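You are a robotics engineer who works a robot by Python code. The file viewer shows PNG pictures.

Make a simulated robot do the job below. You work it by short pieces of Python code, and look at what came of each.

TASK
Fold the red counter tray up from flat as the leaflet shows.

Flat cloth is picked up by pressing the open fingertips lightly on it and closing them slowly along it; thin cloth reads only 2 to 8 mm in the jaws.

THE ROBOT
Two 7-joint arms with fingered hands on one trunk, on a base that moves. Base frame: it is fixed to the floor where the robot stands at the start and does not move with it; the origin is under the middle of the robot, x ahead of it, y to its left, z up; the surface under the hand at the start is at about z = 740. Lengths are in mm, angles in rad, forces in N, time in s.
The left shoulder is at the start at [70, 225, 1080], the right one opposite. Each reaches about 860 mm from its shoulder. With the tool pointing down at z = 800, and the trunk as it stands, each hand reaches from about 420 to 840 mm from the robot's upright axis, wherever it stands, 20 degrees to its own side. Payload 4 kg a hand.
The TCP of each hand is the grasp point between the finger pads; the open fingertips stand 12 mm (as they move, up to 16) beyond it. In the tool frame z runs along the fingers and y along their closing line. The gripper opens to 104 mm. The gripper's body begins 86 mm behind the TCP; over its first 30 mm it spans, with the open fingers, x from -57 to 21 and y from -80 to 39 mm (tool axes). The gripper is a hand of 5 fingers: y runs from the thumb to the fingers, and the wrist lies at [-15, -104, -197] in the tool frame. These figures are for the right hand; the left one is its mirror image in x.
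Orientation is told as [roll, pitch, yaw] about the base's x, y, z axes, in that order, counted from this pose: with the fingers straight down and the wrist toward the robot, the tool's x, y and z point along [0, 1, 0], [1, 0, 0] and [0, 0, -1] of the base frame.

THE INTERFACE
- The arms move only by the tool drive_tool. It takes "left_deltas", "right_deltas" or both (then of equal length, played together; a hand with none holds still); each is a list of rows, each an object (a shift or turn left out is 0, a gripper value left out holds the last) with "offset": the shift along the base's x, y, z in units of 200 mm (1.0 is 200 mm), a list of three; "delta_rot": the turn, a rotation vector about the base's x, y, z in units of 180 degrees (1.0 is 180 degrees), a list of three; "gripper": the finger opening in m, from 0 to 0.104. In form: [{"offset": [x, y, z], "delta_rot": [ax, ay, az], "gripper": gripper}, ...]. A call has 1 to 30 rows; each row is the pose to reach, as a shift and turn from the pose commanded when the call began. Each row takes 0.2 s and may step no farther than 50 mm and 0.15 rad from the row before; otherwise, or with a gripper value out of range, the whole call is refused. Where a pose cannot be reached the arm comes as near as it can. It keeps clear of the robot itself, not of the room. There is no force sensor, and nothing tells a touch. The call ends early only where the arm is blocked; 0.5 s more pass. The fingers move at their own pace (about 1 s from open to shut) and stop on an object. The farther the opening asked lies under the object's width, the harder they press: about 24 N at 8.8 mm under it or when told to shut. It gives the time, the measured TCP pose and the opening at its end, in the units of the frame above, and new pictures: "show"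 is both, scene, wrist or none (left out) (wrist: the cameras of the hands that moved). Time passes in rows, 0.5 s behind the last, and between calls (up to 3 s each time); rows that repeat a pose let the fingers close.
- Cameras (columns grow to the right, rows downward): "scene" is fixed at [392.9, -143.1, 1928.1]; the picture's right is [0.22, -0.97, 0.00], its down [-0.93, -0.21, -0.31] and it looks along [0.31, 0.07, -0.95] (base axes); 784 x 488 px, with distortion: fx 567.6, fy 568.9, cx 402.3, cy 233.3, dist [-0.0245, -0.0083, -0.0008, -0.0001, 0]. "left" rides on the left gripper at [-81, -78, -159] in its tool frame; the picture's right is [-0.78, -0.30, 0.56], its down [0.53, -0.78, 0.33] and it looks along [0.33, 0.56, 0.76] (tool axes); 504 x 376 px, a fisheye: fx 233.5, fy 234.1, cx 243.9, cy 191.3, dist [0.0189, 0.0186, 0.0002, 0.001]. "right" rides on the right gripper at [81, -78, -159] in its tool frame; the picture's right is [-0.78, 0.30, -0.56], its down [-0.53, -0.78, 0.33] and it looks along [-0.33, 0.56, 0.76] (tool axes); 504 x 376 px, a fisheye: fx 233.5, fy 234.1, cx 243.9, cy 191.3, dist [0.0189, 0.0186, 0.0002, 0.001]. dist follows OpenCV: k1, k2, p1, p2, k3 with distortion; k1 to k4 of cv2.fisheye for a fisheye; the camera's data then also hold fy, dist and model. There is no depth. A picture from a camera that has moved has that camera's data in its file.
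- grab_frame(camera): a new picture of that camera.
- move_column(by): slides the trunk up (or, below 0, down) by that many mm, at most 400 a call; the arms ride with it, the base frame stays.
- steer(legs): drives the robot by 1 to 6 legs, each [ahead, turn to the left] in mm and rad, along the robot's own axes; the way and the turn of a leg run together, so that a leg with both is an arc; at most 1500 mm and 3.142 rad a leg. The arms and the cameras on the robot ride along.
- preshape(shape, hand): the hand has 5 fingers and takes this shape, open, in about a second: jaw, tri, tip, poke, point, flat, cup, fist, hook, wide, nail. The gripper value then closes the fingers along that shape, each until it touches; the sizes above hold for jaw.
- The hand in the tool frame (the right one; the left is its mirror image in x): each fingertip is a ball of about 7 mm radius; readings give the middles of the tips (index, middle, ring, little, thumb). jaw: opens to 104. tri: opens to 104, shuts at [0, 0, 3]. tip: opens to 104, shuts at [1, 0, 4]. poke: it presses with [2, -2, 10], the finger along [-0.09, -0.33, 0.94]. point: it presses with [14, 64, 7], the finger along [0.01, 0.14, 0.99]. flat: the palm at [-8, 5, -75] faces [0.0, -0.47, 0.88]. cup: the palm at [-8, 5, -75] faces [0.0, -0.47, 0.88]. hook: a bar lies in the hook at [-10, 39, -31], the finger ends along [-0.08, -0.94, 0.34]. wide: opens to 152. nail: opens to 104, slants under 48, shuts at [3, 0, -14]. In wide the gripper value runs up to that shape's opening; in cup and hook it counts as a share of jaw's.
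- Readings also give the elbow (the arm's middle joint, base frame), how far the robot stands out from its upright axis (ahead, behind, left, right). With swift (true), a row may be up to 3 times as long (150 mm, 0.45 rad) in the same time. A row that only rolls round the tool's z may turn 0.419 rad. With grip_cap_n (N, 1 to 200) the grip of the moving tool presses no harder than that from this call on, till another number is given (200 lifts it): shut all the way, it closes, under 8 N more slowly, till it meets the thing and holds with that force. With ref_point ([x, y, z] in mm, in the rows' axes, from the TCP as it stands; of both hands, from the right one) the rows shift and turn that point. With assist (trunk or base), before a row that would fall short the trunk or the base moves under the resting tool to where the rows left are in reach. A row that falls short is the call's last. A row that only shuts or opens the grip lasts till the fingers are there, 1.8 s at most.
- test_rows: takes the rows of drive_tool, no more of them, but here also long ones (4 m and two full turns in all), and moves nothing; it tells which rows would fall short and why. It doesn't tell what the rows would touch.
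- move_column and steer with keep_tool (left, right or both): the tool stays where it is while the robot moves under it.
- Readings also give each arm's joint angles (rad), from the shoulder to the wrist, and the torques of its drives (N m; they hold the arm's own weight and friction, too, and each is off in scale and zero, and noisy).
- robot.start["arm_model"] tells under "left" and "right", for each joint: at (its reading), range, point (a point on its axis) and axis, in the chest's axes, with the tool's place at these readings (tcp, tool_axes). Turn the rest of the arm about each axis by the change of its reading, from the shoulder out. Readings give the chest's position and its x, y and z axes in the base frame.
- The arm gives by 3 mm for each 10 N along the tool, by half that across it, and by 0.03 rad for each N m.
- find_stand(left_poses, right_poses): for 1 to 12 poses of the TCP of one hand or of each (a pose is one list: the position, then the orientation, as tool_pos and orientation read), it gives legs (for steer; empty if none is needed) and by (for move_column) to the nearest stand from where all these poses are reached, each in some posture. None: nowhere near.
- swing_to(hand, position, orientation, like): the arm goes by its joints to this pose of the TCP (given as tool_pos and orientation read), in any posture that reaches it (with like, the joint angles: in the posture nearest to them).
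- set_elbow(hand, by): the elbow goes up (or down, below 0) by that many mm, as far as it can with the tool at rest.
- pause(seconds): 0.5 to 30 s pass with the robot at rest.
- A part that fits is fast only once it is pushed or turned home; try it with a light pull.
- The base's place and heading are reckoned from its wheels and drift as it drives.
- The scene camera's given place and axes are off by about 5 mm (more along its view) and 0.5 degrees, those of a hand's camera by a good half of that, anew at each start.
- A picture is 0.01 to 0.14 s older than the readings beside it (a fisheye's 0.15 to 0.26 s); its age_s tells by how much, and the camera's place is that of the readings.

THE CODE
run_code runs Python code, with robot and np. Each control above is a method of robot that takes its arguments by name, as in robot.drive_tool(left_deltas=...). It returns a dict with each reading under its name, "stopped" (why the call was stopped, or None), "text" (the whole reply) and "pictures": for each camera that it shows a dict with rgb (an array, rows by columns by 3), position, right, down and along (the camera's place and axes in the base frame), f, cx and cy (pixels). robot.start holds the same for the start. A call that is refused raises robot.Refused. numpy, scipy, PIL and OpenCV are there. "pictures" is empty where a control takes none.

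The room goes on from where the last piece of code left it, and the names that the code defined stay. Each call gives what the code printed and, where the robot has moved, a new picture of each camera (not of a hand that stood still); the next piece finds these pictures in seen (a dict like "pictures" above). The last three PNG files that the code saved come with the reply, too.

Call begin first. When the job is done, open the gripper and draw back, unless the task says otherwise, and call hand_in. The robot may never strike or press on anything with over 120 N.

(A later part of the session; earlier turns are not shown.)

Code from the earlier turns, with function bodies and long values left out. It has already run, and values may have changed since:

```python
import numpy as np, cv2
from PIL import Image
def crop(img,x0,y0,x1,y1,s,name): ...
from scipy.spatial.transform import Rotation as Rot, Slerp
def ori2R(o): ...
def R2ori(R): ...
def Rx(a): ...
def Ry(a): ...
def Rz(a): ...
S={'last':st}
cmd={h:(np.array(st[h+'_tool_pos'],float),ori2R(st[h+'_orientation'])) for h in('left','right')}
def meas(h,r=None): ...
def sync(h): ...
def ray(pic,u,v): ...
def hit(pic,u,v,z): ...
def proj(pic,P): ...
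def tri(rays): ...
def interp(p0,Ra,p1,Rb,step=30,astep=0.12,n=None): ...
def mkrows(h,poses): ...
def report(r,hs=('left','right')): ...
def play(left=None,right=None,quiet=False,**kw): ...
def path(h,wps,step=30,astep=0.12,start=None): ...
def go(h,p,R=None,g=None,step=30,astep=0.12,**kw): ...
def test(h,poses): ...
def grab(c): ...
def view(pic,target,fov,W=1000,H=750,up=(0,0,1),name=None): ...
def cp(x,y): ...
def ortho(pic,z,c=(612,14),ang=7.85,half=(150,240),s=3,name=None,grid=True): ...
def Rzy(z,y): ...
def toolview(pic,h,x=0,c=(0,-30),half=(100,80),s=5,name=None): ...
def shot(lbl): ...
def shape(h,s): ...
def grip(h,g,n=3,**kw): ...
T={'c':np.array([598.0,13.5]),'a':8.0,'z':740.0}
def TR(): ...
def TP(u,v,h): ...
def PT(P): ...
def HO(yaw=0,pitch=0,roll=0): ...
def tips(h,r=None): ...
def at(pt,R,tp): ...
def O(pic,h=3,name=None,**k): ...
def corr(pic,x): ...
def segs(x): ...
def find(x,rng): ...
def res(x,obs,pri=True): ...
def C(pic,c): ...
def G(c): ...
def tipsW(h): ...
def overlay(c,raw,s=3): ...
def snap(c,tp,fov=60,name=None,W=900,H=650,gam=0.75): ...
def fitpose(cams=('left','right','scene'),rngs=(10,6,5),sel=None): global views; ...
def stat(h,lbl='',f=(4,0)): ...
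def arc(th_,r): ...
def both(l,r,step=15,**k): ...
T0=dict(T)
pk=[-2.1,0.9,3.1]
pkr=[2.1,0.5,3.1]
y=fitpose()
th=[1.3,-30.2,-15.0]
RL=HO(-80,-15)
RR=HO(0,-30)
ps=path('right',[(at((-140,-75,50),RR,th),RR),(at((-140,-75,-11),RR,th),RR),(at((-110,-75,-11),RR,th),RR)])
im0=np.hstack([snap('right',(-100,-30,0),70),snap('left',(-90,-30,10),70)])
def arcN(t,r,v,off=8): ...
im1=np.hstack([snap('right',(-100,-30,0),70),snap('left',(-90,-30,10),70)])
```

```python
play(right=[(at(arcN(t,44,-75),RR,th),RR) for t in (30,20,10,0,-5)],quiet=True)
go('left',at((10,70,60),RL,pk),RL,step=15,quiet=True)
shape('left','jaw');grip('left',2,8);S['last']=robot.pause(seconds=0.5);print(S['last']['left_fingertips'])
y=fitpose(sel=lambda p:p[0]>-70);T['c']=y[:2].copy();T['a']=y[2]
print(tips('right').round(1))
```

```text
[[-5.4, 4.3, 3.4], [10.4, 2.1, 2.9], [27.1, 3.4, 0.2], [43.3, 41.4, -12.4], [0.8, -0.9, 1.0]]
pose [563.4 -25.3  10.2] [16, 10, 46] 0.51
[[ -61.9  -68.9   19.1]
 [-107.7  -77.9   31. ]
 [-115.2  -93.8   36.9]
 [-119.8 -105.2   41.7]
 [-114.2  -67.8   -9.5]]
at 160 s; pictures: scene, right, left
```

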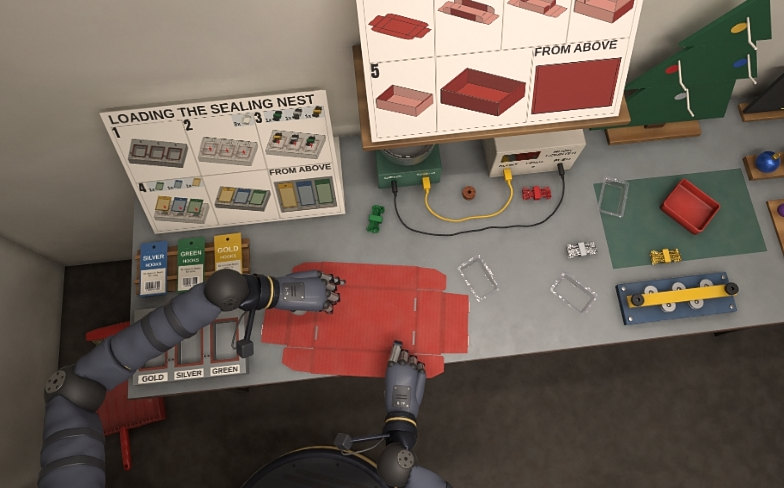

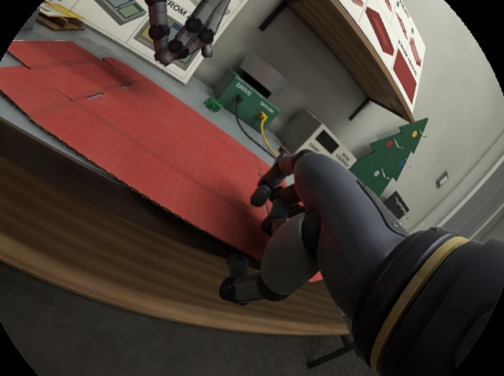

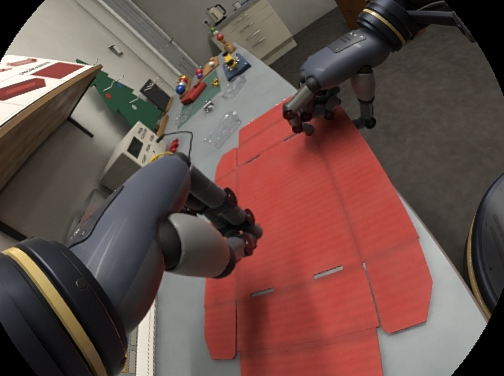

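```python
RL=HO(-85,0);jl=[0,2,3]
go('left',at((-35,-5,22),RL,jl),RL,step=20)
for h in (12,8,4):
    go('left',at((-35,-5,h),RL,jl),RL,step=3,quiet=True);stat('left',h,f=(0,1,2,3,4))
RR=HO(0,-30)
play(right=[(at((-112,-70,-9),RR,th),RR)]+[(at(arcN(t,r,-70),RR,th),RR) for t,r in ((5,45),(12,44),(20,43),(28,42),(35,42),(42,42))],quiet=True);stat('right');stat('left',f=(0,1,2,3,4))
im1=np.hstack([snap('right',(-100,-30,0),70),snap('left',(-90,-30,10),70)])
Image.fromarray(im1).save('a.png')
```

```text
left pos [530.2 -32.2 763.2] err [ 0.9  2.3 -1.8] aerr [ 0.1 -0.1  0. ] open 0.1 q [1.054, 0.382, -1.21, 1.545, 1.264, -1.073, -0.295] elb [346.7, 330.4, 932.6]
12 [[-42.4, -8.2, 11.9], [-26.9, -4.6, 12.4], [-9.7, -6.0, 15.0], [9.4, -40.9, 27.7], [-36.7, -2.5, 14.3]] e [-2.2 -0.4  0.3] [-5.4, 4.3, 3.4] [15.71, -0.8, 6.62, 3.58, 0.08, 0.82, -0.06]
8 [[-42.3, -6.8, 9.8], [-25.7, -4.1, 10.3], [-8.6, -5.5, 13.0], [10.5, -40.3, 25.9], [-35.6, -2.0, 12.2]] e [-1.1  0.1  2.2] [-6.3, 3.3, 3.4] [13.25, -1.51, 4.98, 2.51, -0.11, 0.39, -0.1]
4 [[-42.3, -7.1, 9.7], [-25.8, -4.4, 10.2], [-8.6, -5.8, 12.9], [10.3, -40.6, 25.9], [-35.6, -2.3, 12.1]] e [-1.2 -0.2  6.1] [-6.3, 3.3, 3.4] [11.18, -0.12, 2.7, 2.11, -0.39, -0.15, -0.1]
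 [[-104.2, -70.1, 24.2], [-52.0, -70.2, 52.9]] e [-1.9 -0.2  0.5] [1.4, -29.7, -15.4] [11.49, 4.41, 2.99, 8.21, -1.34, 1.4, -0.05]
 [[-42.1, -7.2, 9.6], [-25.5, -4.6, 10.1], [-8.3, -6.0, 12.8], [10.6, -40.8, 25.8], [-35.4, -2.4, 12.0]] e [-0.9 -0.4  6. ] [-6.3, 3.3, 3.4] [11.4, -0.46, 2.62, 2.32, -0.29, -0.25, -0.08]
at 165 s; pictures: scene, right, left, a.png
```

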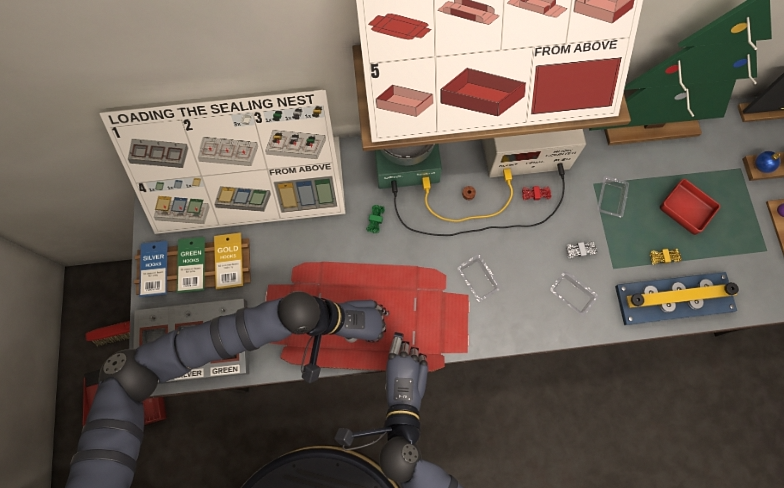

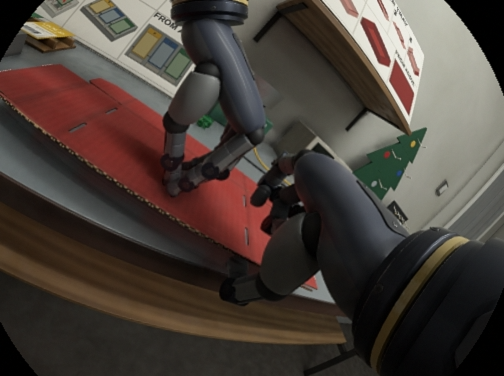

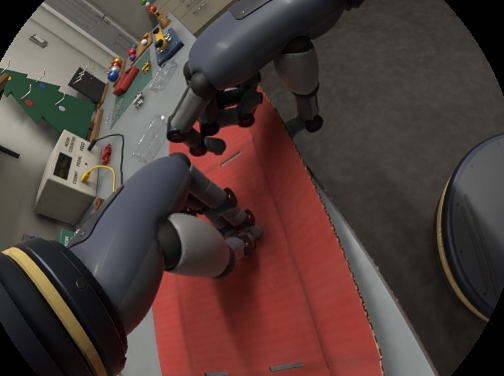

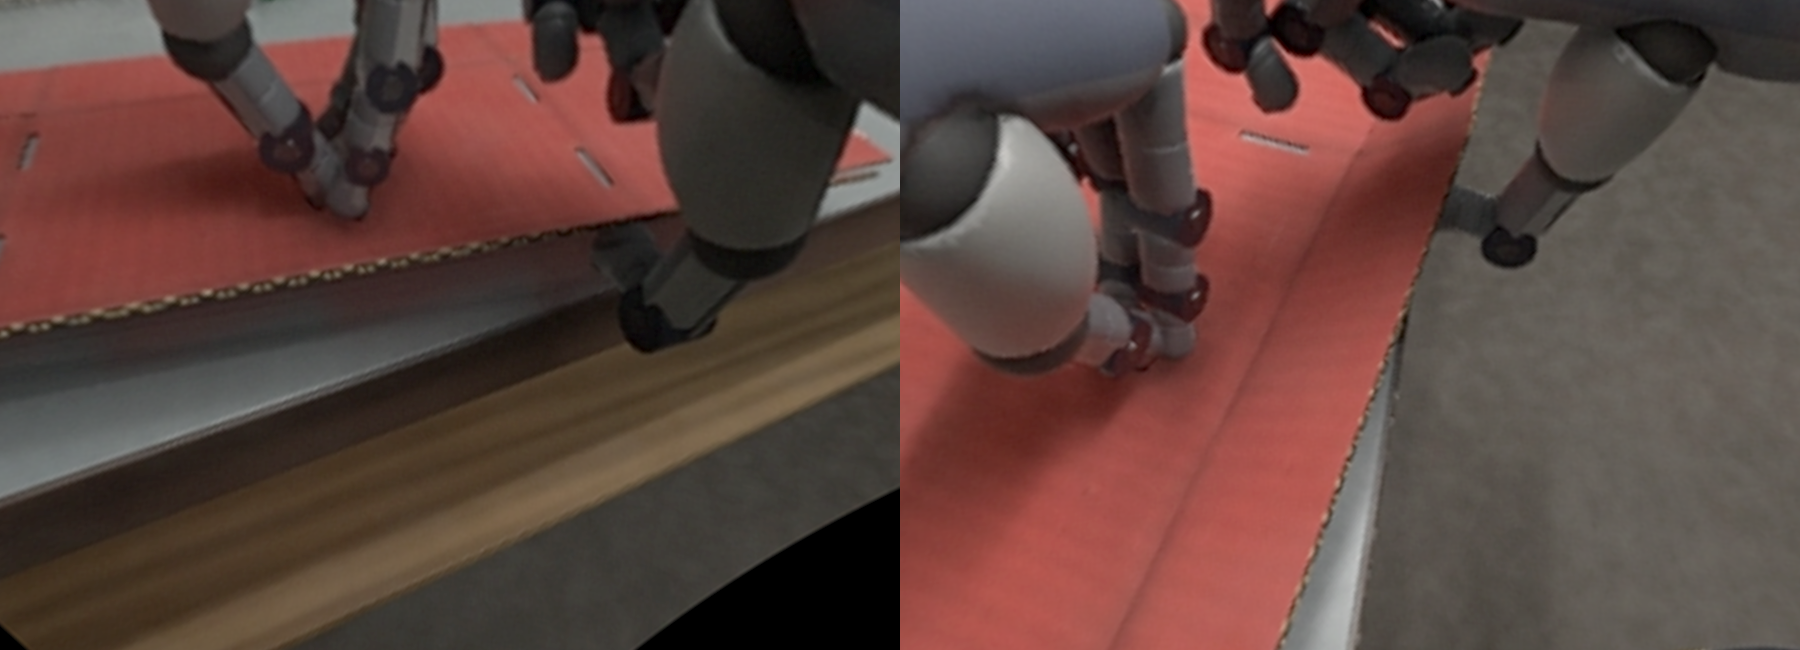

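```python
go('left',at((-35,-5,1),RL,jl),RL,step=3,quiet=True)
play(right=[(at(arcN(t,42,-70),RR,th),RR) for t in (48,54,60,66,72)],quiet=True);stat('right');stat('left',f=(0,1,2,3,4))
im0=np.hstack([snap('right',(-80,-10,10),80),snap('left',(-70,-10,10),80)])
play(right=[(at(arcN(t,42,-70),RR,th),RR) for t in (78,84,90,96)],quiet=True);stat('right');stat('left',f=(0,1,2,3,4))
im1=np.hstack([snap('right',(-80,-10,10),80),snap('left',(-70,-10,10),80)])
Image.fromarray(np.vstack([im0,im1])).save('a.png')
```

```text
[[-86.8, -70.0, 39.4], [-33.9, -69.9, 68.8]] e [0.2 0.2 1.1] [1.1, -30.6, -15.1] [12.99, 3.78, 3.19, 6.6, -1.37, 1.17, -0.19]
 [[-42.2, -6.3, 8.8], [-25.5, -5.1, 10.2], [-8.3, -6.5, 12.8], [10.7, -41.3, 25.9], [-34.9, -1.0, 11.3]] e [-0.9 -0.9  9.1] [-6.3, 1.8, 4.3] [9.32, -0.07, 1.27, 1.34, -0.52, -0.6, -0.15]
 [[-69.6, -69.2, 44.6], [-17.0, -69.5, 73.7]] e [0.  0.5 0.9] [1.5, -30.2, -15.1] [14.06, 3.67, 2.94, 6.02, -1.16, 1.25, -0.2]
 [[-42.1, -6.4, 8.7], [-25.4, -5.2, 10.1], [-8.3, -6.6, 12.7], [10.7, -41.4, 25.8], [-34.8, -1.1, 11.2]] e [-0.8 -1.   9. ] [-6.3, 1.8, 4.3] [9.72, -0.03, 1.29, 1.24, -0.44, -0.59, -0.12]
at 168 s; pictures: scene, right, a.png
```

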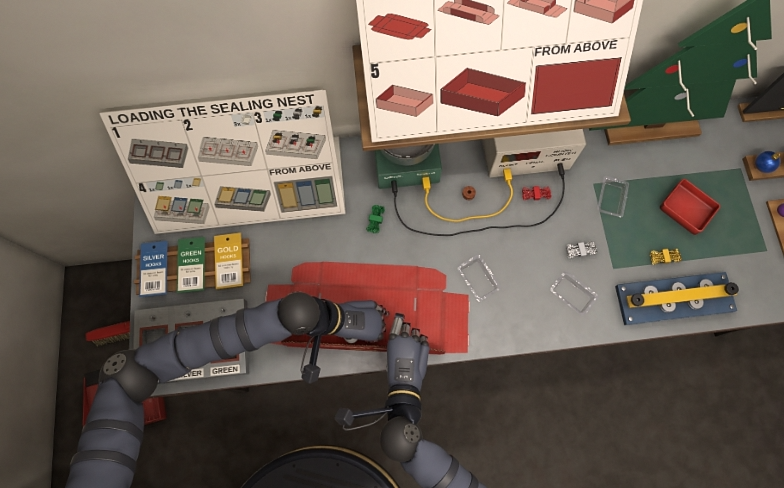

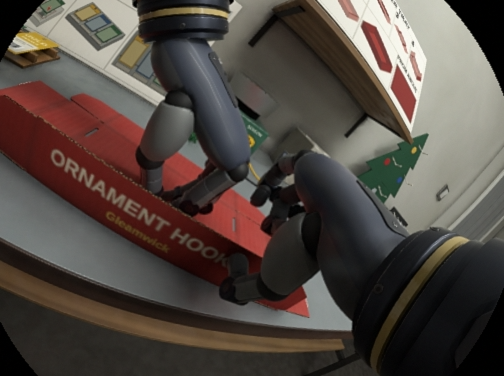

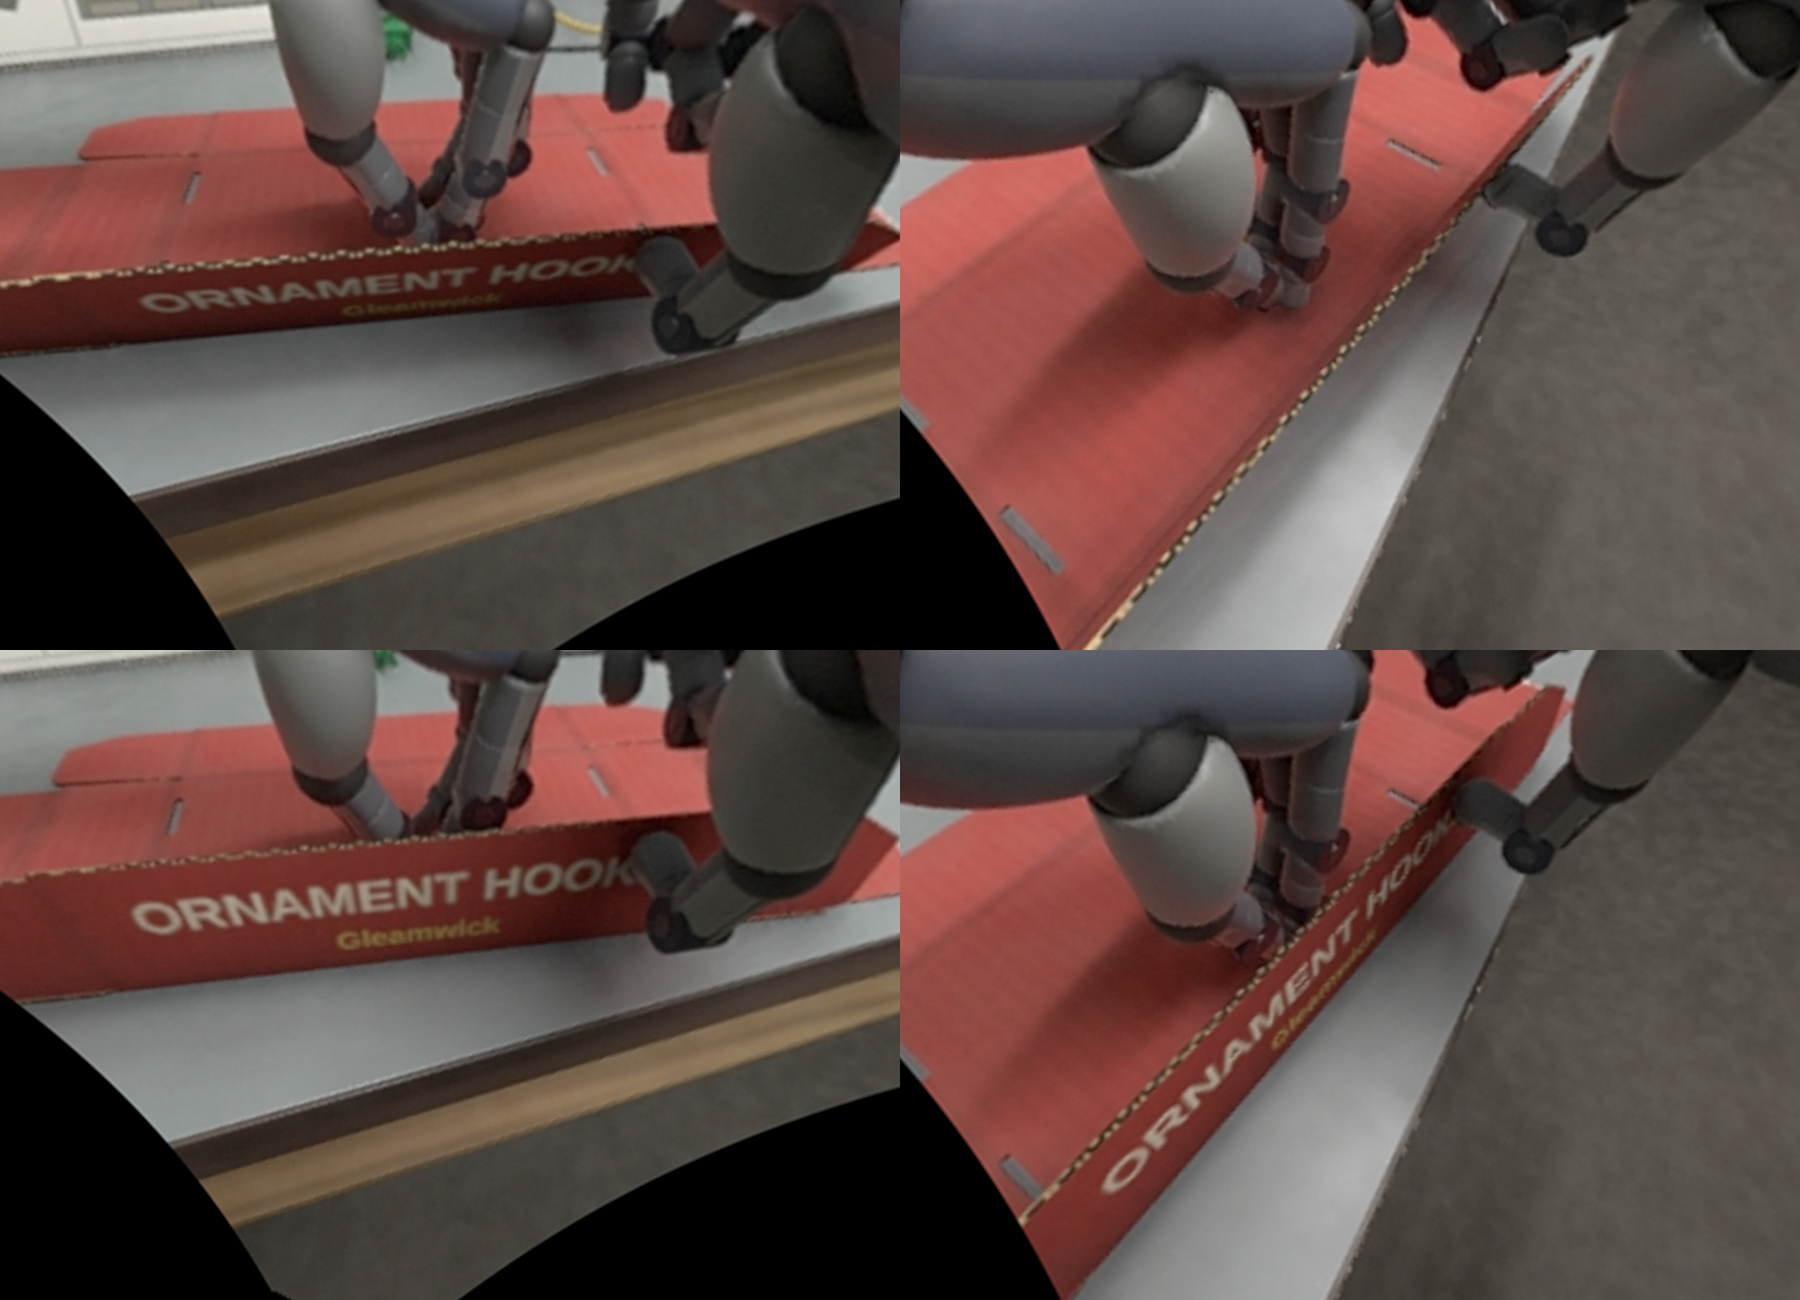

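```python
A=dict(N=96,F=0,NL=0,NR=0,FL=0,FR=0,L=0,R=0,L1=0,L2=0,R1=0,R2=0)
H0=1.0
def panels(A):
    out={}
    out['base']=np.array([[66,105.5,H0],[66,-105.5,H0],[-66,-105.5,H0],[-66,105.5,H0]])
    for w,su in(('N',-1),('F',1)):
        a=np.radians(A[w]);d=np.array([su*np.cos(a),0,np.sin(a)]);n=np.array([-su*np.sin(a),0,np.cos(a)]);o=np.array([su*66,0,H0]);ev=np.array([0,1.,0])
        out[w]=np.array([o+s*d+t*ev for s,t in((0,104),(52,104),(52,-104),(0,-104))])
        for e,sv in(('L',1),('R',-1)):
            b=np.radians(A[w+e]);g=sv*ev*np.cos(b)+n*np.sin(b)
            out[w+e]=np.array([o+sv*104*ev+s*d+t*g for s,t in((2.5,0),(2.5,58),(6,62),(35,62),(48,38),(51,0))])
    for e,sv in(('L',1),('R',-1)):
        o=np.array([0,sv*105.5,H0]);eu=np.array([1.,0,0]);a=0
        for nm,ln,w0,w1 in((e,53,67.5,67.5),(e+'1',4,64,64),(e+'2',51,64,61.5)):
            a+=np.radians(A[nm]);d=np.array([0,sv*np.cos(a),np.sin(a)])
            out[nm]=np.array([o+w0*eu,o+ln*d+w1*eu,o+ln*d-w1*eu,o-w0*eu]);o=o+ln*d
    return out
def vproj(pic,target,fov,W,H,P,up=(0,0,1)):
    o=np.array(pic['position'],float);z=np.array(target,float)-o;z/=np.linalg.norm(z)
    x=np.cross(z,up);x/=np.linalg.norm(x);y=np.cross(z,x);f=W/2/np.tan(np.radians(fov/2))
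    D=np.atleast_2d(P)-o;zz=np.maximum(D@z,1)
    return np.stack([W/2+f*(D@x)/zz,H/2+f*(D@y)/zz],1)
VW={}
def wire(c,tp=(0,0,20),fov=90,W=950,H=700,pic=None,draw=True,gam=0.75,AA=None,key=None):
    p=pic or G(c);tg=TP(*tp);up=(0,0,1) if c!='scene' else TR()[:,0]
    im=view(p,tg,fov,W=W,H=H,up=up);im=(255*(im/255.)**gam).astype(np.uint8)
    VW[key or c]=(p,tg,fov,W,H,up)
    if draw:
        for k,poly in panels(AA or A).items():
            q=vproj(p,tg,fov,W,H,np.array([TP(*a) for a in poly]),up)
            cv2.polylines(im,[np.clip(q*8,-1e5,1e5).astype(np.int32)],True,(0,255,255),1,cv2.LINE_AA,3)
    return im
def vray(key,x,y):
    p,tg,fov,W,H,up=VW[key]
    o=np.array(p['position'],float);z=np.array(tg,float)-o;z/=np.linalg.norm(z)
    xx=np.cross(z,up);xx/=np.linalg.norm(xx);yy=np.cross(z,xx);f=W/2/np.tan(np.radians(fov/2))
    d=z*f+(x-W/2)*xx+(y-H/2)*yy;d/=np.linalg.norm(d)
    return PT(o),TR().T@d
def sv_(ims,name='a.png'):
    Image.fromarray(np.vstack([np.hstack(r) for r in ims])).save(name)
r0=[wire('right',(-66,20,20)),wire('left',(-66,0,20))]
play(right=[(at(arcN(t,42,-70),RR,th),RR) for t in (88,80,70,60,50,40)],quiet=True);stat('right')
A['N']=70
r1=[wire('right',(-66,20,20)),wire('left',(-66,0,20))]
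sv_([r0,r1])
```

```text
[[-104.1, -69.0, 21.6], [-51.5, -69.3, 50.7]] e [-0.7  0.7 -0.4] [1.5, -30.2, -15.1] [11.1, 4.23, 1.93, 6.26, -0.77, 0.82, -0.21]
at 171 s; pictures: scene, right, a.png
```

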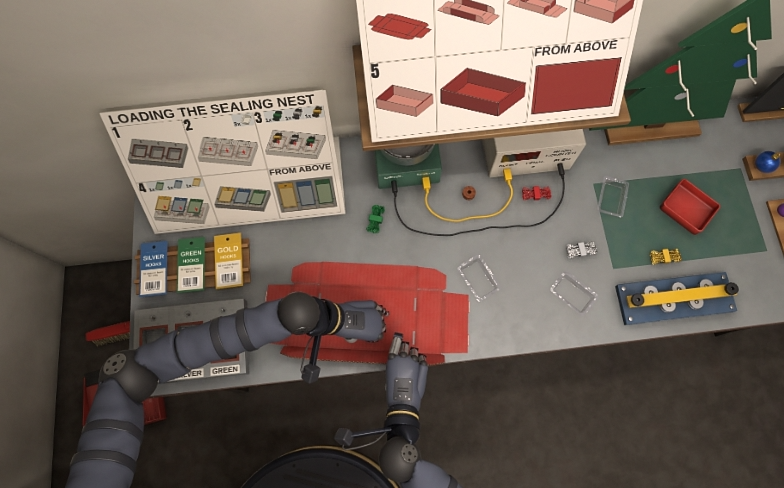

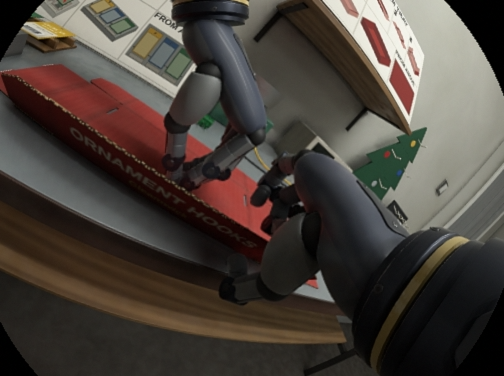

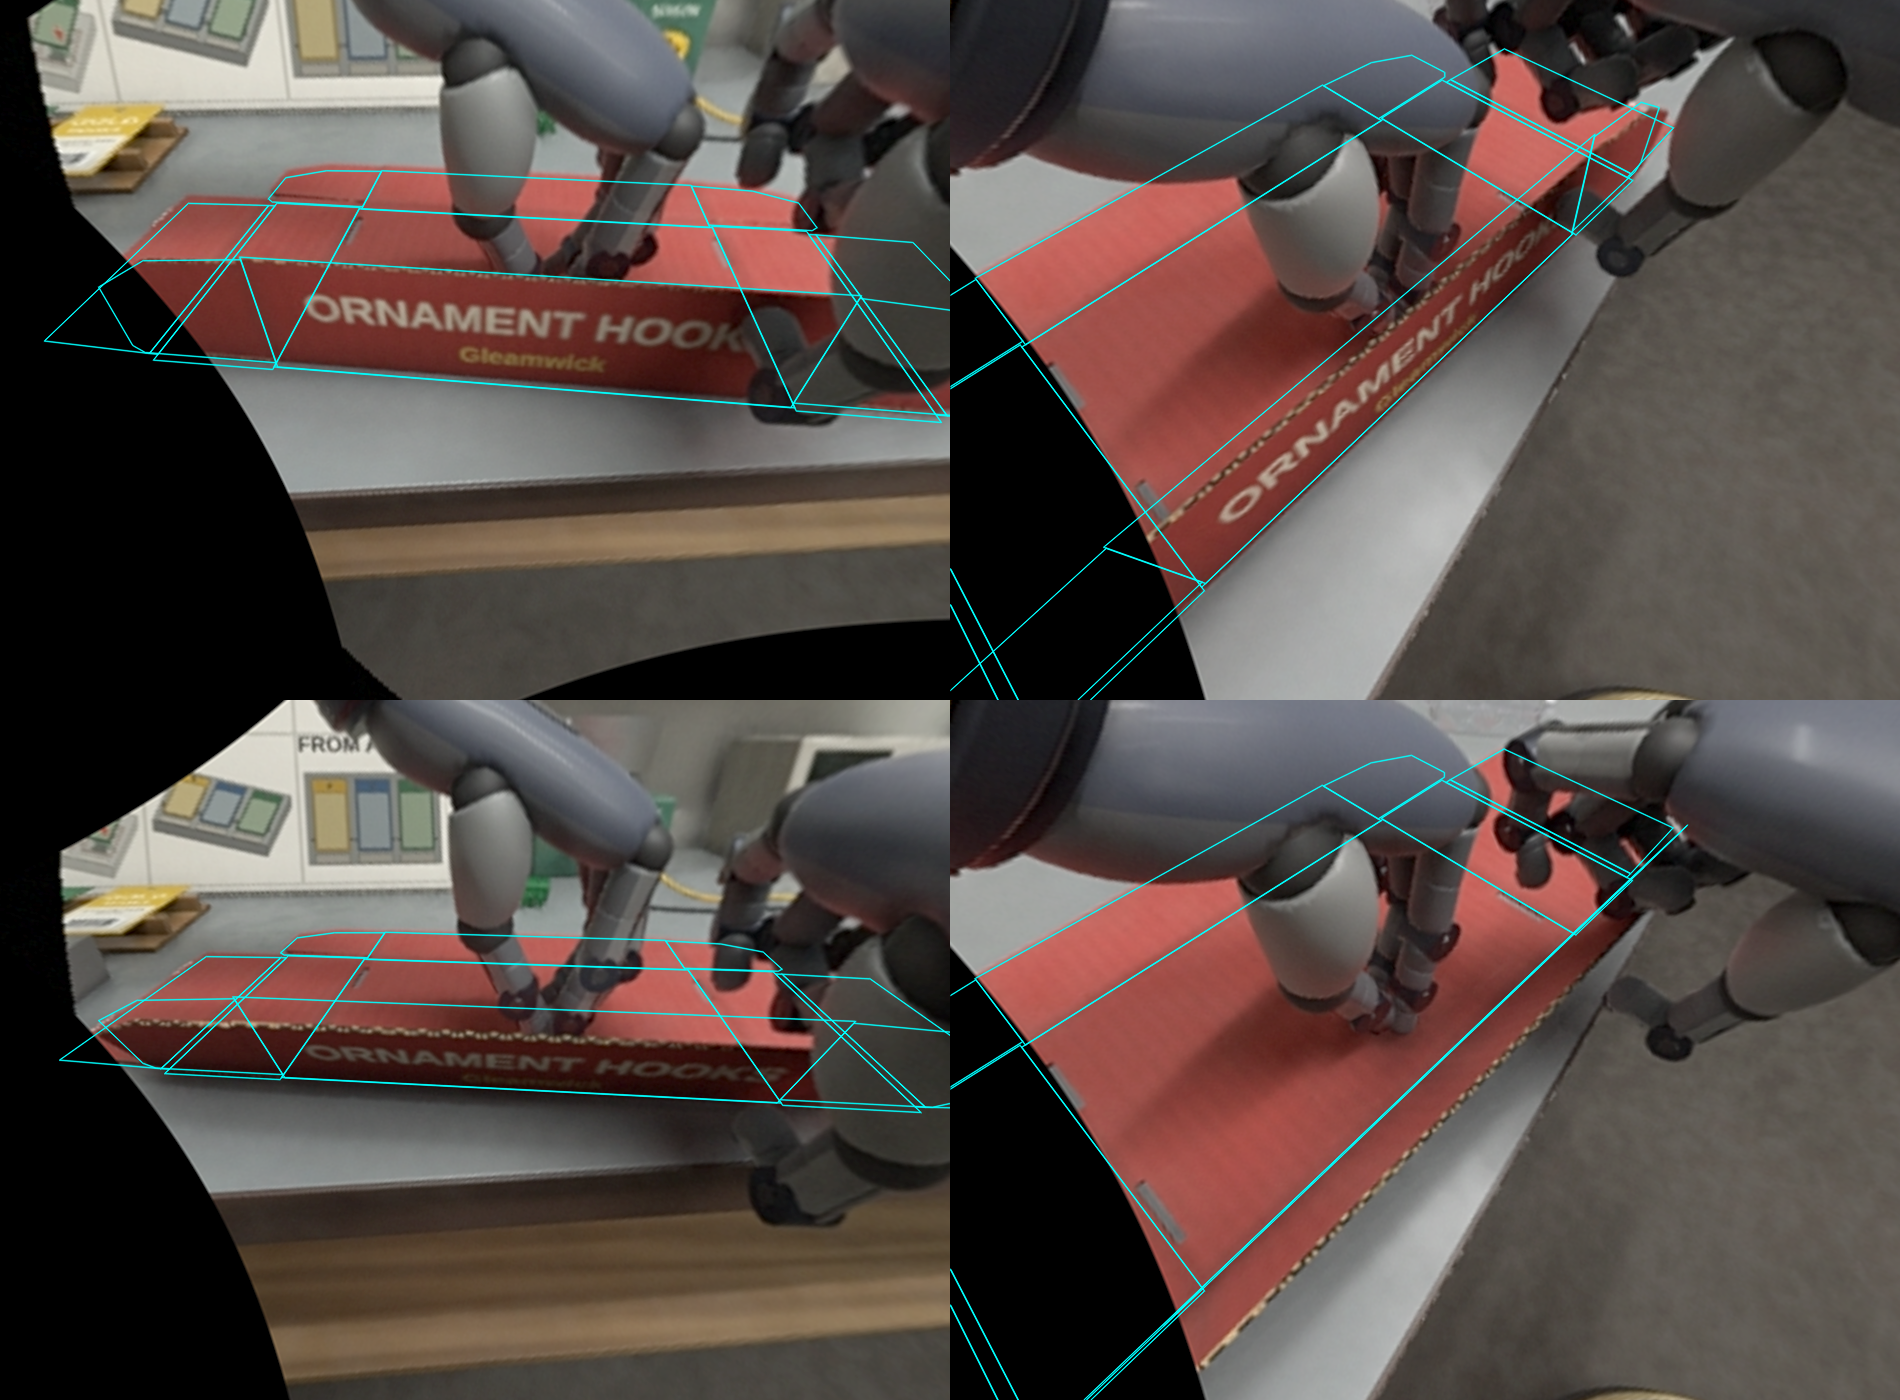

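```python
def wallang(key,x,y,w='N',r=52):
    o,d=vray(key,x,y)
    if w in 'NF': su=-1 if w=='N' else 1;o2=np.array([su*o[0]-66,o[2]-H0]);d2=np.array([su*d[0],d[2]])
    else: su=1 if w=='L' else -1;o2=np.array([su*o[1]-105.5,o[2]-H0]);d2=np.array([su*d[1],d[2]])
    ts=np.roots([d2@d2,2*o2@d2,o2@o2-r*r]).real
    return [round(float(np.degrees(np.arctan2(*(o2+t*d2)[::-1]))),1) for t in sorted(ts)]
print(wallang('left',1215-950,1355-700),wallang('left',1540-950,1021-700),wallang('right',400,1032-700))
play(left=path('left',[(at((-35,-5,25),RL,jl),RL),(at((5,10,25),RL,jl),RL),(at((5,10,13),RL,jl),RL)],step=12),quiet=True)
go('left',at((5,10,2),RL,jl),RL,step=3,quiet=True);stat('left',f=(0,1,2,3,4))
play(right=[(at(arcN(t,42,-70),RR,th),RR) for t in np.arange(48,141,7.66)],quiet=True);stat('right');stat('left',f=(0,1,2,3,4))
A['N']=140
r0=[wire('right',(-66,20,20)),wire('left',(-66,0,20))]
play(right=[(at(arcN(t,42,-70),RR,th),RR) for t in (130,120,110,100,90,80,70)],quiet=True);stat('right')
A['N']=90
r1=[wire('right',(-66,20,20)),wire('left',(-66,0,20))]
sv_([r0,r1])
```

```text
[55.7, -83.3] [55.6, -83.2] [57.1, -173.1]
 [[-1.8, 10.8, 9.6], [15.0, 12.0, 11.0], [32.1, 10.6, 13.7], [51.1, -24.1, 26.8], [6.4, 15.3, 13.9]] e [-0.4  1.2  8.8] [-6.4, 1.8, 4.2] [8.7, -0.08, 1.02, 1.78, -0.33, -0.47, -0.16]
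 [[-40.9, -70.0, 36.2], [11.7, -70.4, 65.3]] e [-1.8 -0.3  1.9] [1.5, -30.2, -15.1] [14.07, 3.61, 2.73, 4.86, -1.0, 0.97, -0.21]
 [[-1.8, 10.9, 9.6], [15.0, 12.1, 11.0], [32.2, 10.7, 13.7], [51.1, -24.0, 26.9], [6.4, 15.4, 13.9]] e [-0.4  1.3  8.8] [-6.4, 1.8, 4.2] [9.5, -0.69, 0.97, 2.02, -0.35, -0.63, -0.08]
 [[-90.3, -70.2, 38.7], [-36.8, -69.7, 68.3]] e [-1.4  0.4  1.4] [0.6, -31.2, -15.2] [10.73, 4.84, 1.58, 5.85, -0.92, 0.78, -0.13]
at 178 s; pictures: scene, right, left, a.png
```

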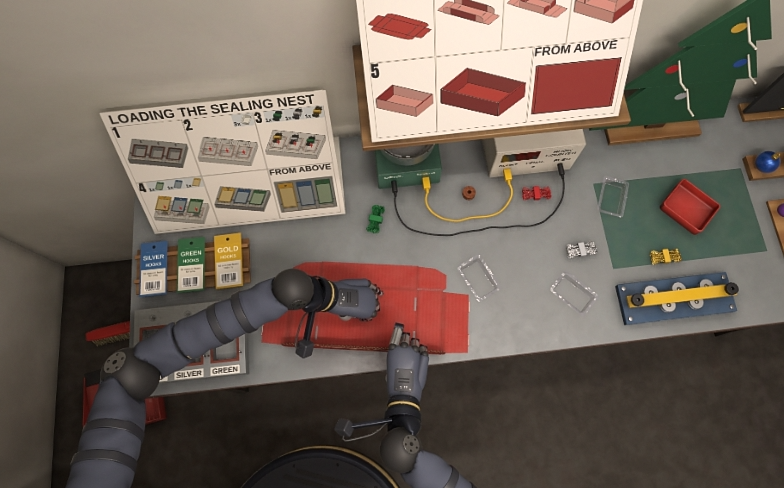

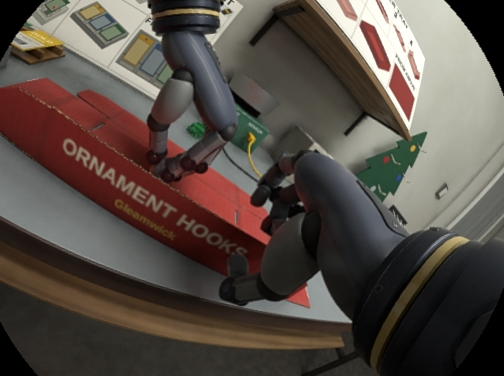

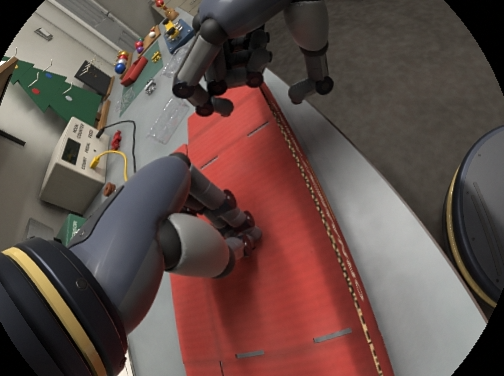

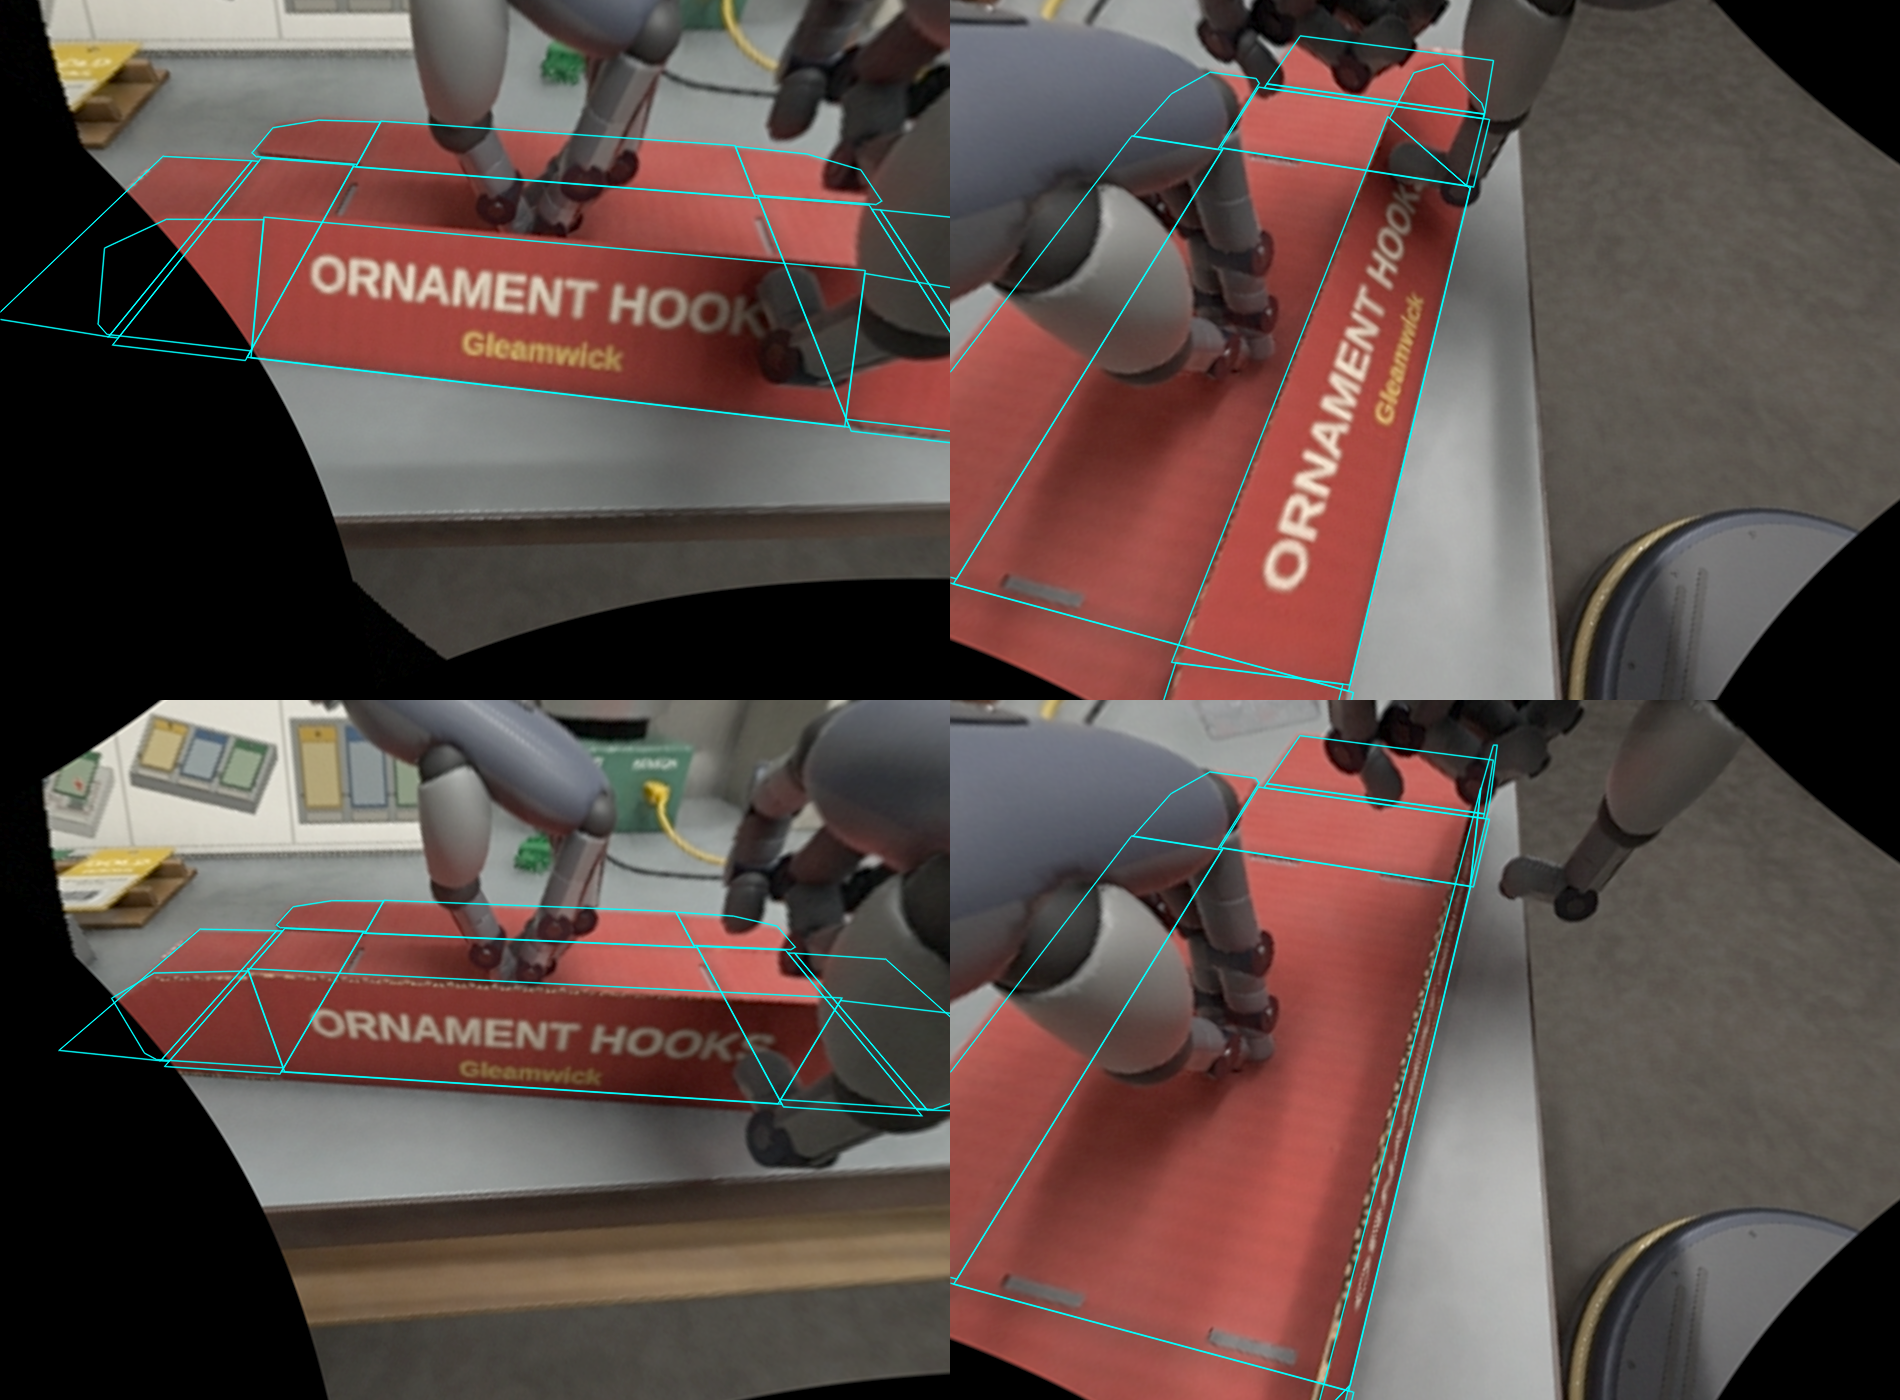

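```python
A['N']=93
play(right=path('right',[(at((-100,-70,100),RR,th),RR),(at((-40,-130,120),HO(10,0),th),HO(10,0))],step=20),left=path('left',[(at((5,10,30),RL,jl),RL),(at((0,40,110),RL,jl),RL)],step=15),quiet=True)
grip('right',58,5);print(S['last']['right_fingertips'],S['last']['right_opening'])
RL=HO(0,0)
play(left=path('left',[(TP(-64.5,50,100),RL,40)],step=20))
RR=HO(10,25);ix=np.array(S['last']['right_fingertips'][0])
ps=path('right',[(at((135,-70,90),RR,ix),RR),(at((135,-70,14),RR,ix),RR),(at((105,-70,14),RR,ix),RR),(at((40,-70,36),RR,ix),RR)])
test('right',ps)
```

```text
[[0.0, 35.7, -6.4], [-8.6, -3.6, -47.1], [-24.6, -6.9, -55.9], [-36.1, -8.3, -62.2], [-0.4, -37.4, -7.5]] 57.9
left pos [491.   11.3 838.9] err [-0.1 -1.2 -1.1] aerr [ 0.1 -0.2  0.2] open 40.8 q [1.122, 0.297, -1.253, 1.981, 0.543, -1.923, 1.508] elb [362.4, 303.9, 950.9]
every row is in reach
right fingertips at the last pose, as now bent (base frame): [[616.0, -87.0, 777.0], [601.0, -102.0, 831.0], [607.0, -117.0, 840.0], [613.0, -127.0, 846.0], [554.0, -110.0, 809.0]]
at 186 s; pictures: scene, right, left
```

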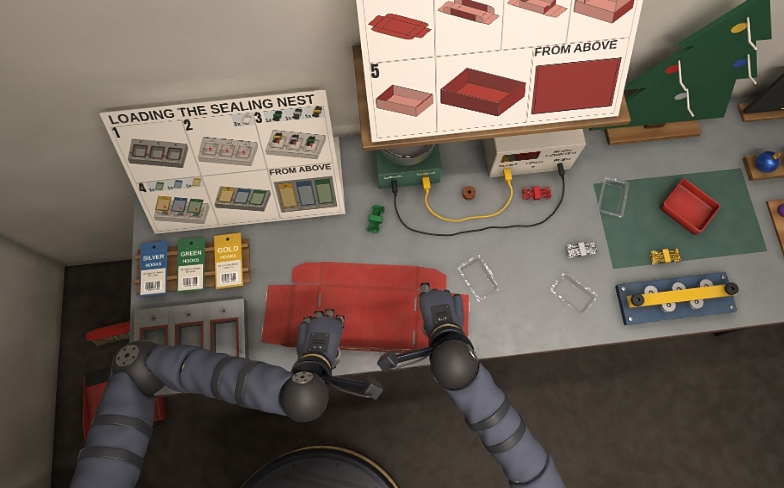

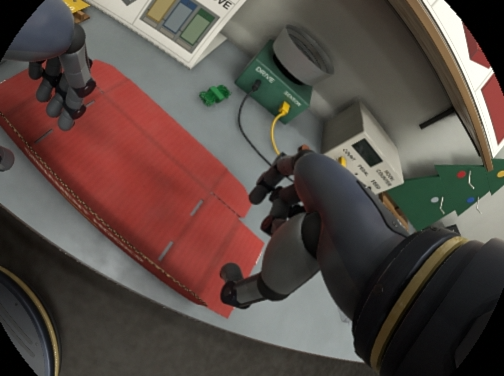

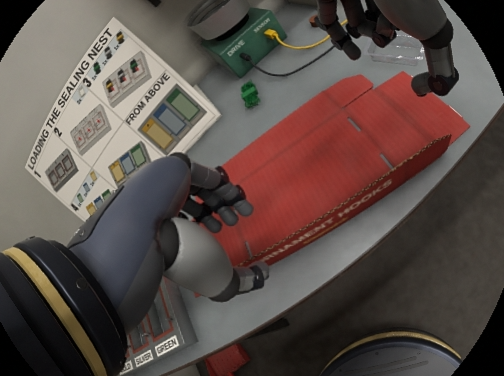

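```python
play(right=path('right',[(at((140,-70,130),RR,ix),RR)],step=25),quiet=True)
play(left=path('left',[(TP(-64.5,15,90),RL),(TP(-64.5,15,34),RL)],step=15))
grip('left',0,8,grip_cap_n=15);S['last']=robot.pause(seconds=0.5);stat('left',f=(0,1,2,3,4));print(S['last']['left_opening'])
def rot_about(pose,pt,axis,deg):
    Q=Rot.from_rotvec(np.radians(deg)*(TR()@np.array(axis,float))).as_matrix();c=TP(*pt)
    return (c+Q@(pose[0]-c),Q@pose[1])
G0=cmd['left']
play(left=[rot_about(G0,(-66,0,0),(0,1,0),-d) for d in (3,6,9,12,15,18)]);stat('left',f=(0,1,2,3,4))
sv_([[wire('right',(0,0,20)),wire('left',(0,-50,20))]])
```

```text
left pos [498.5 -20.7 774.3] err [1.2 1.3 0.3] aerr [ 0.1 -0.   0.1] open 40.8 q [1.089, 0.23, -1.405, 1.831, 0.468, -1.777, 1.581] elb [361.3, 276.9, 930.0]
 [[-57.5, 10.4, 30.1], [-60.3, 26.0, 30.6], [-63.1, 43.0, 34.5], [-60.8, 60.2, 46.8], [-71.2, 15.9, 32.9]] e [1.3 1.2 0.5] [-5.9, 5.7, 4.4] [15.01, -2.17, 5.7, 3.23, -0.8, -0.08, 0.04]
0.1
left pos [487.4 -22.6 773.9] err [0.5 1.2 1.1] aerr [-0.  -0.2 -0.1] open 0.1 q [1.079, 0.202, -1.613, 1.932, 0.126, -1.869, 1.733] elb [355.8, 270.3, 924.9]
 [[-67.6, 10.2, 31.5], [-70.3, 25.8, 31.1], [-74.1, 42.9, 33.9], [-75.7, 60.1, 46.2], [-81.4, 15.8, 29.9]] e [0.7 1.1 1.1] [-5.9, 5.7, 4.4] [12.29, -3.11, 5.58, 3.04, -0.67, -0.09, 0.0]
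at 195 s; pictures: scene, right, left, a.png
```

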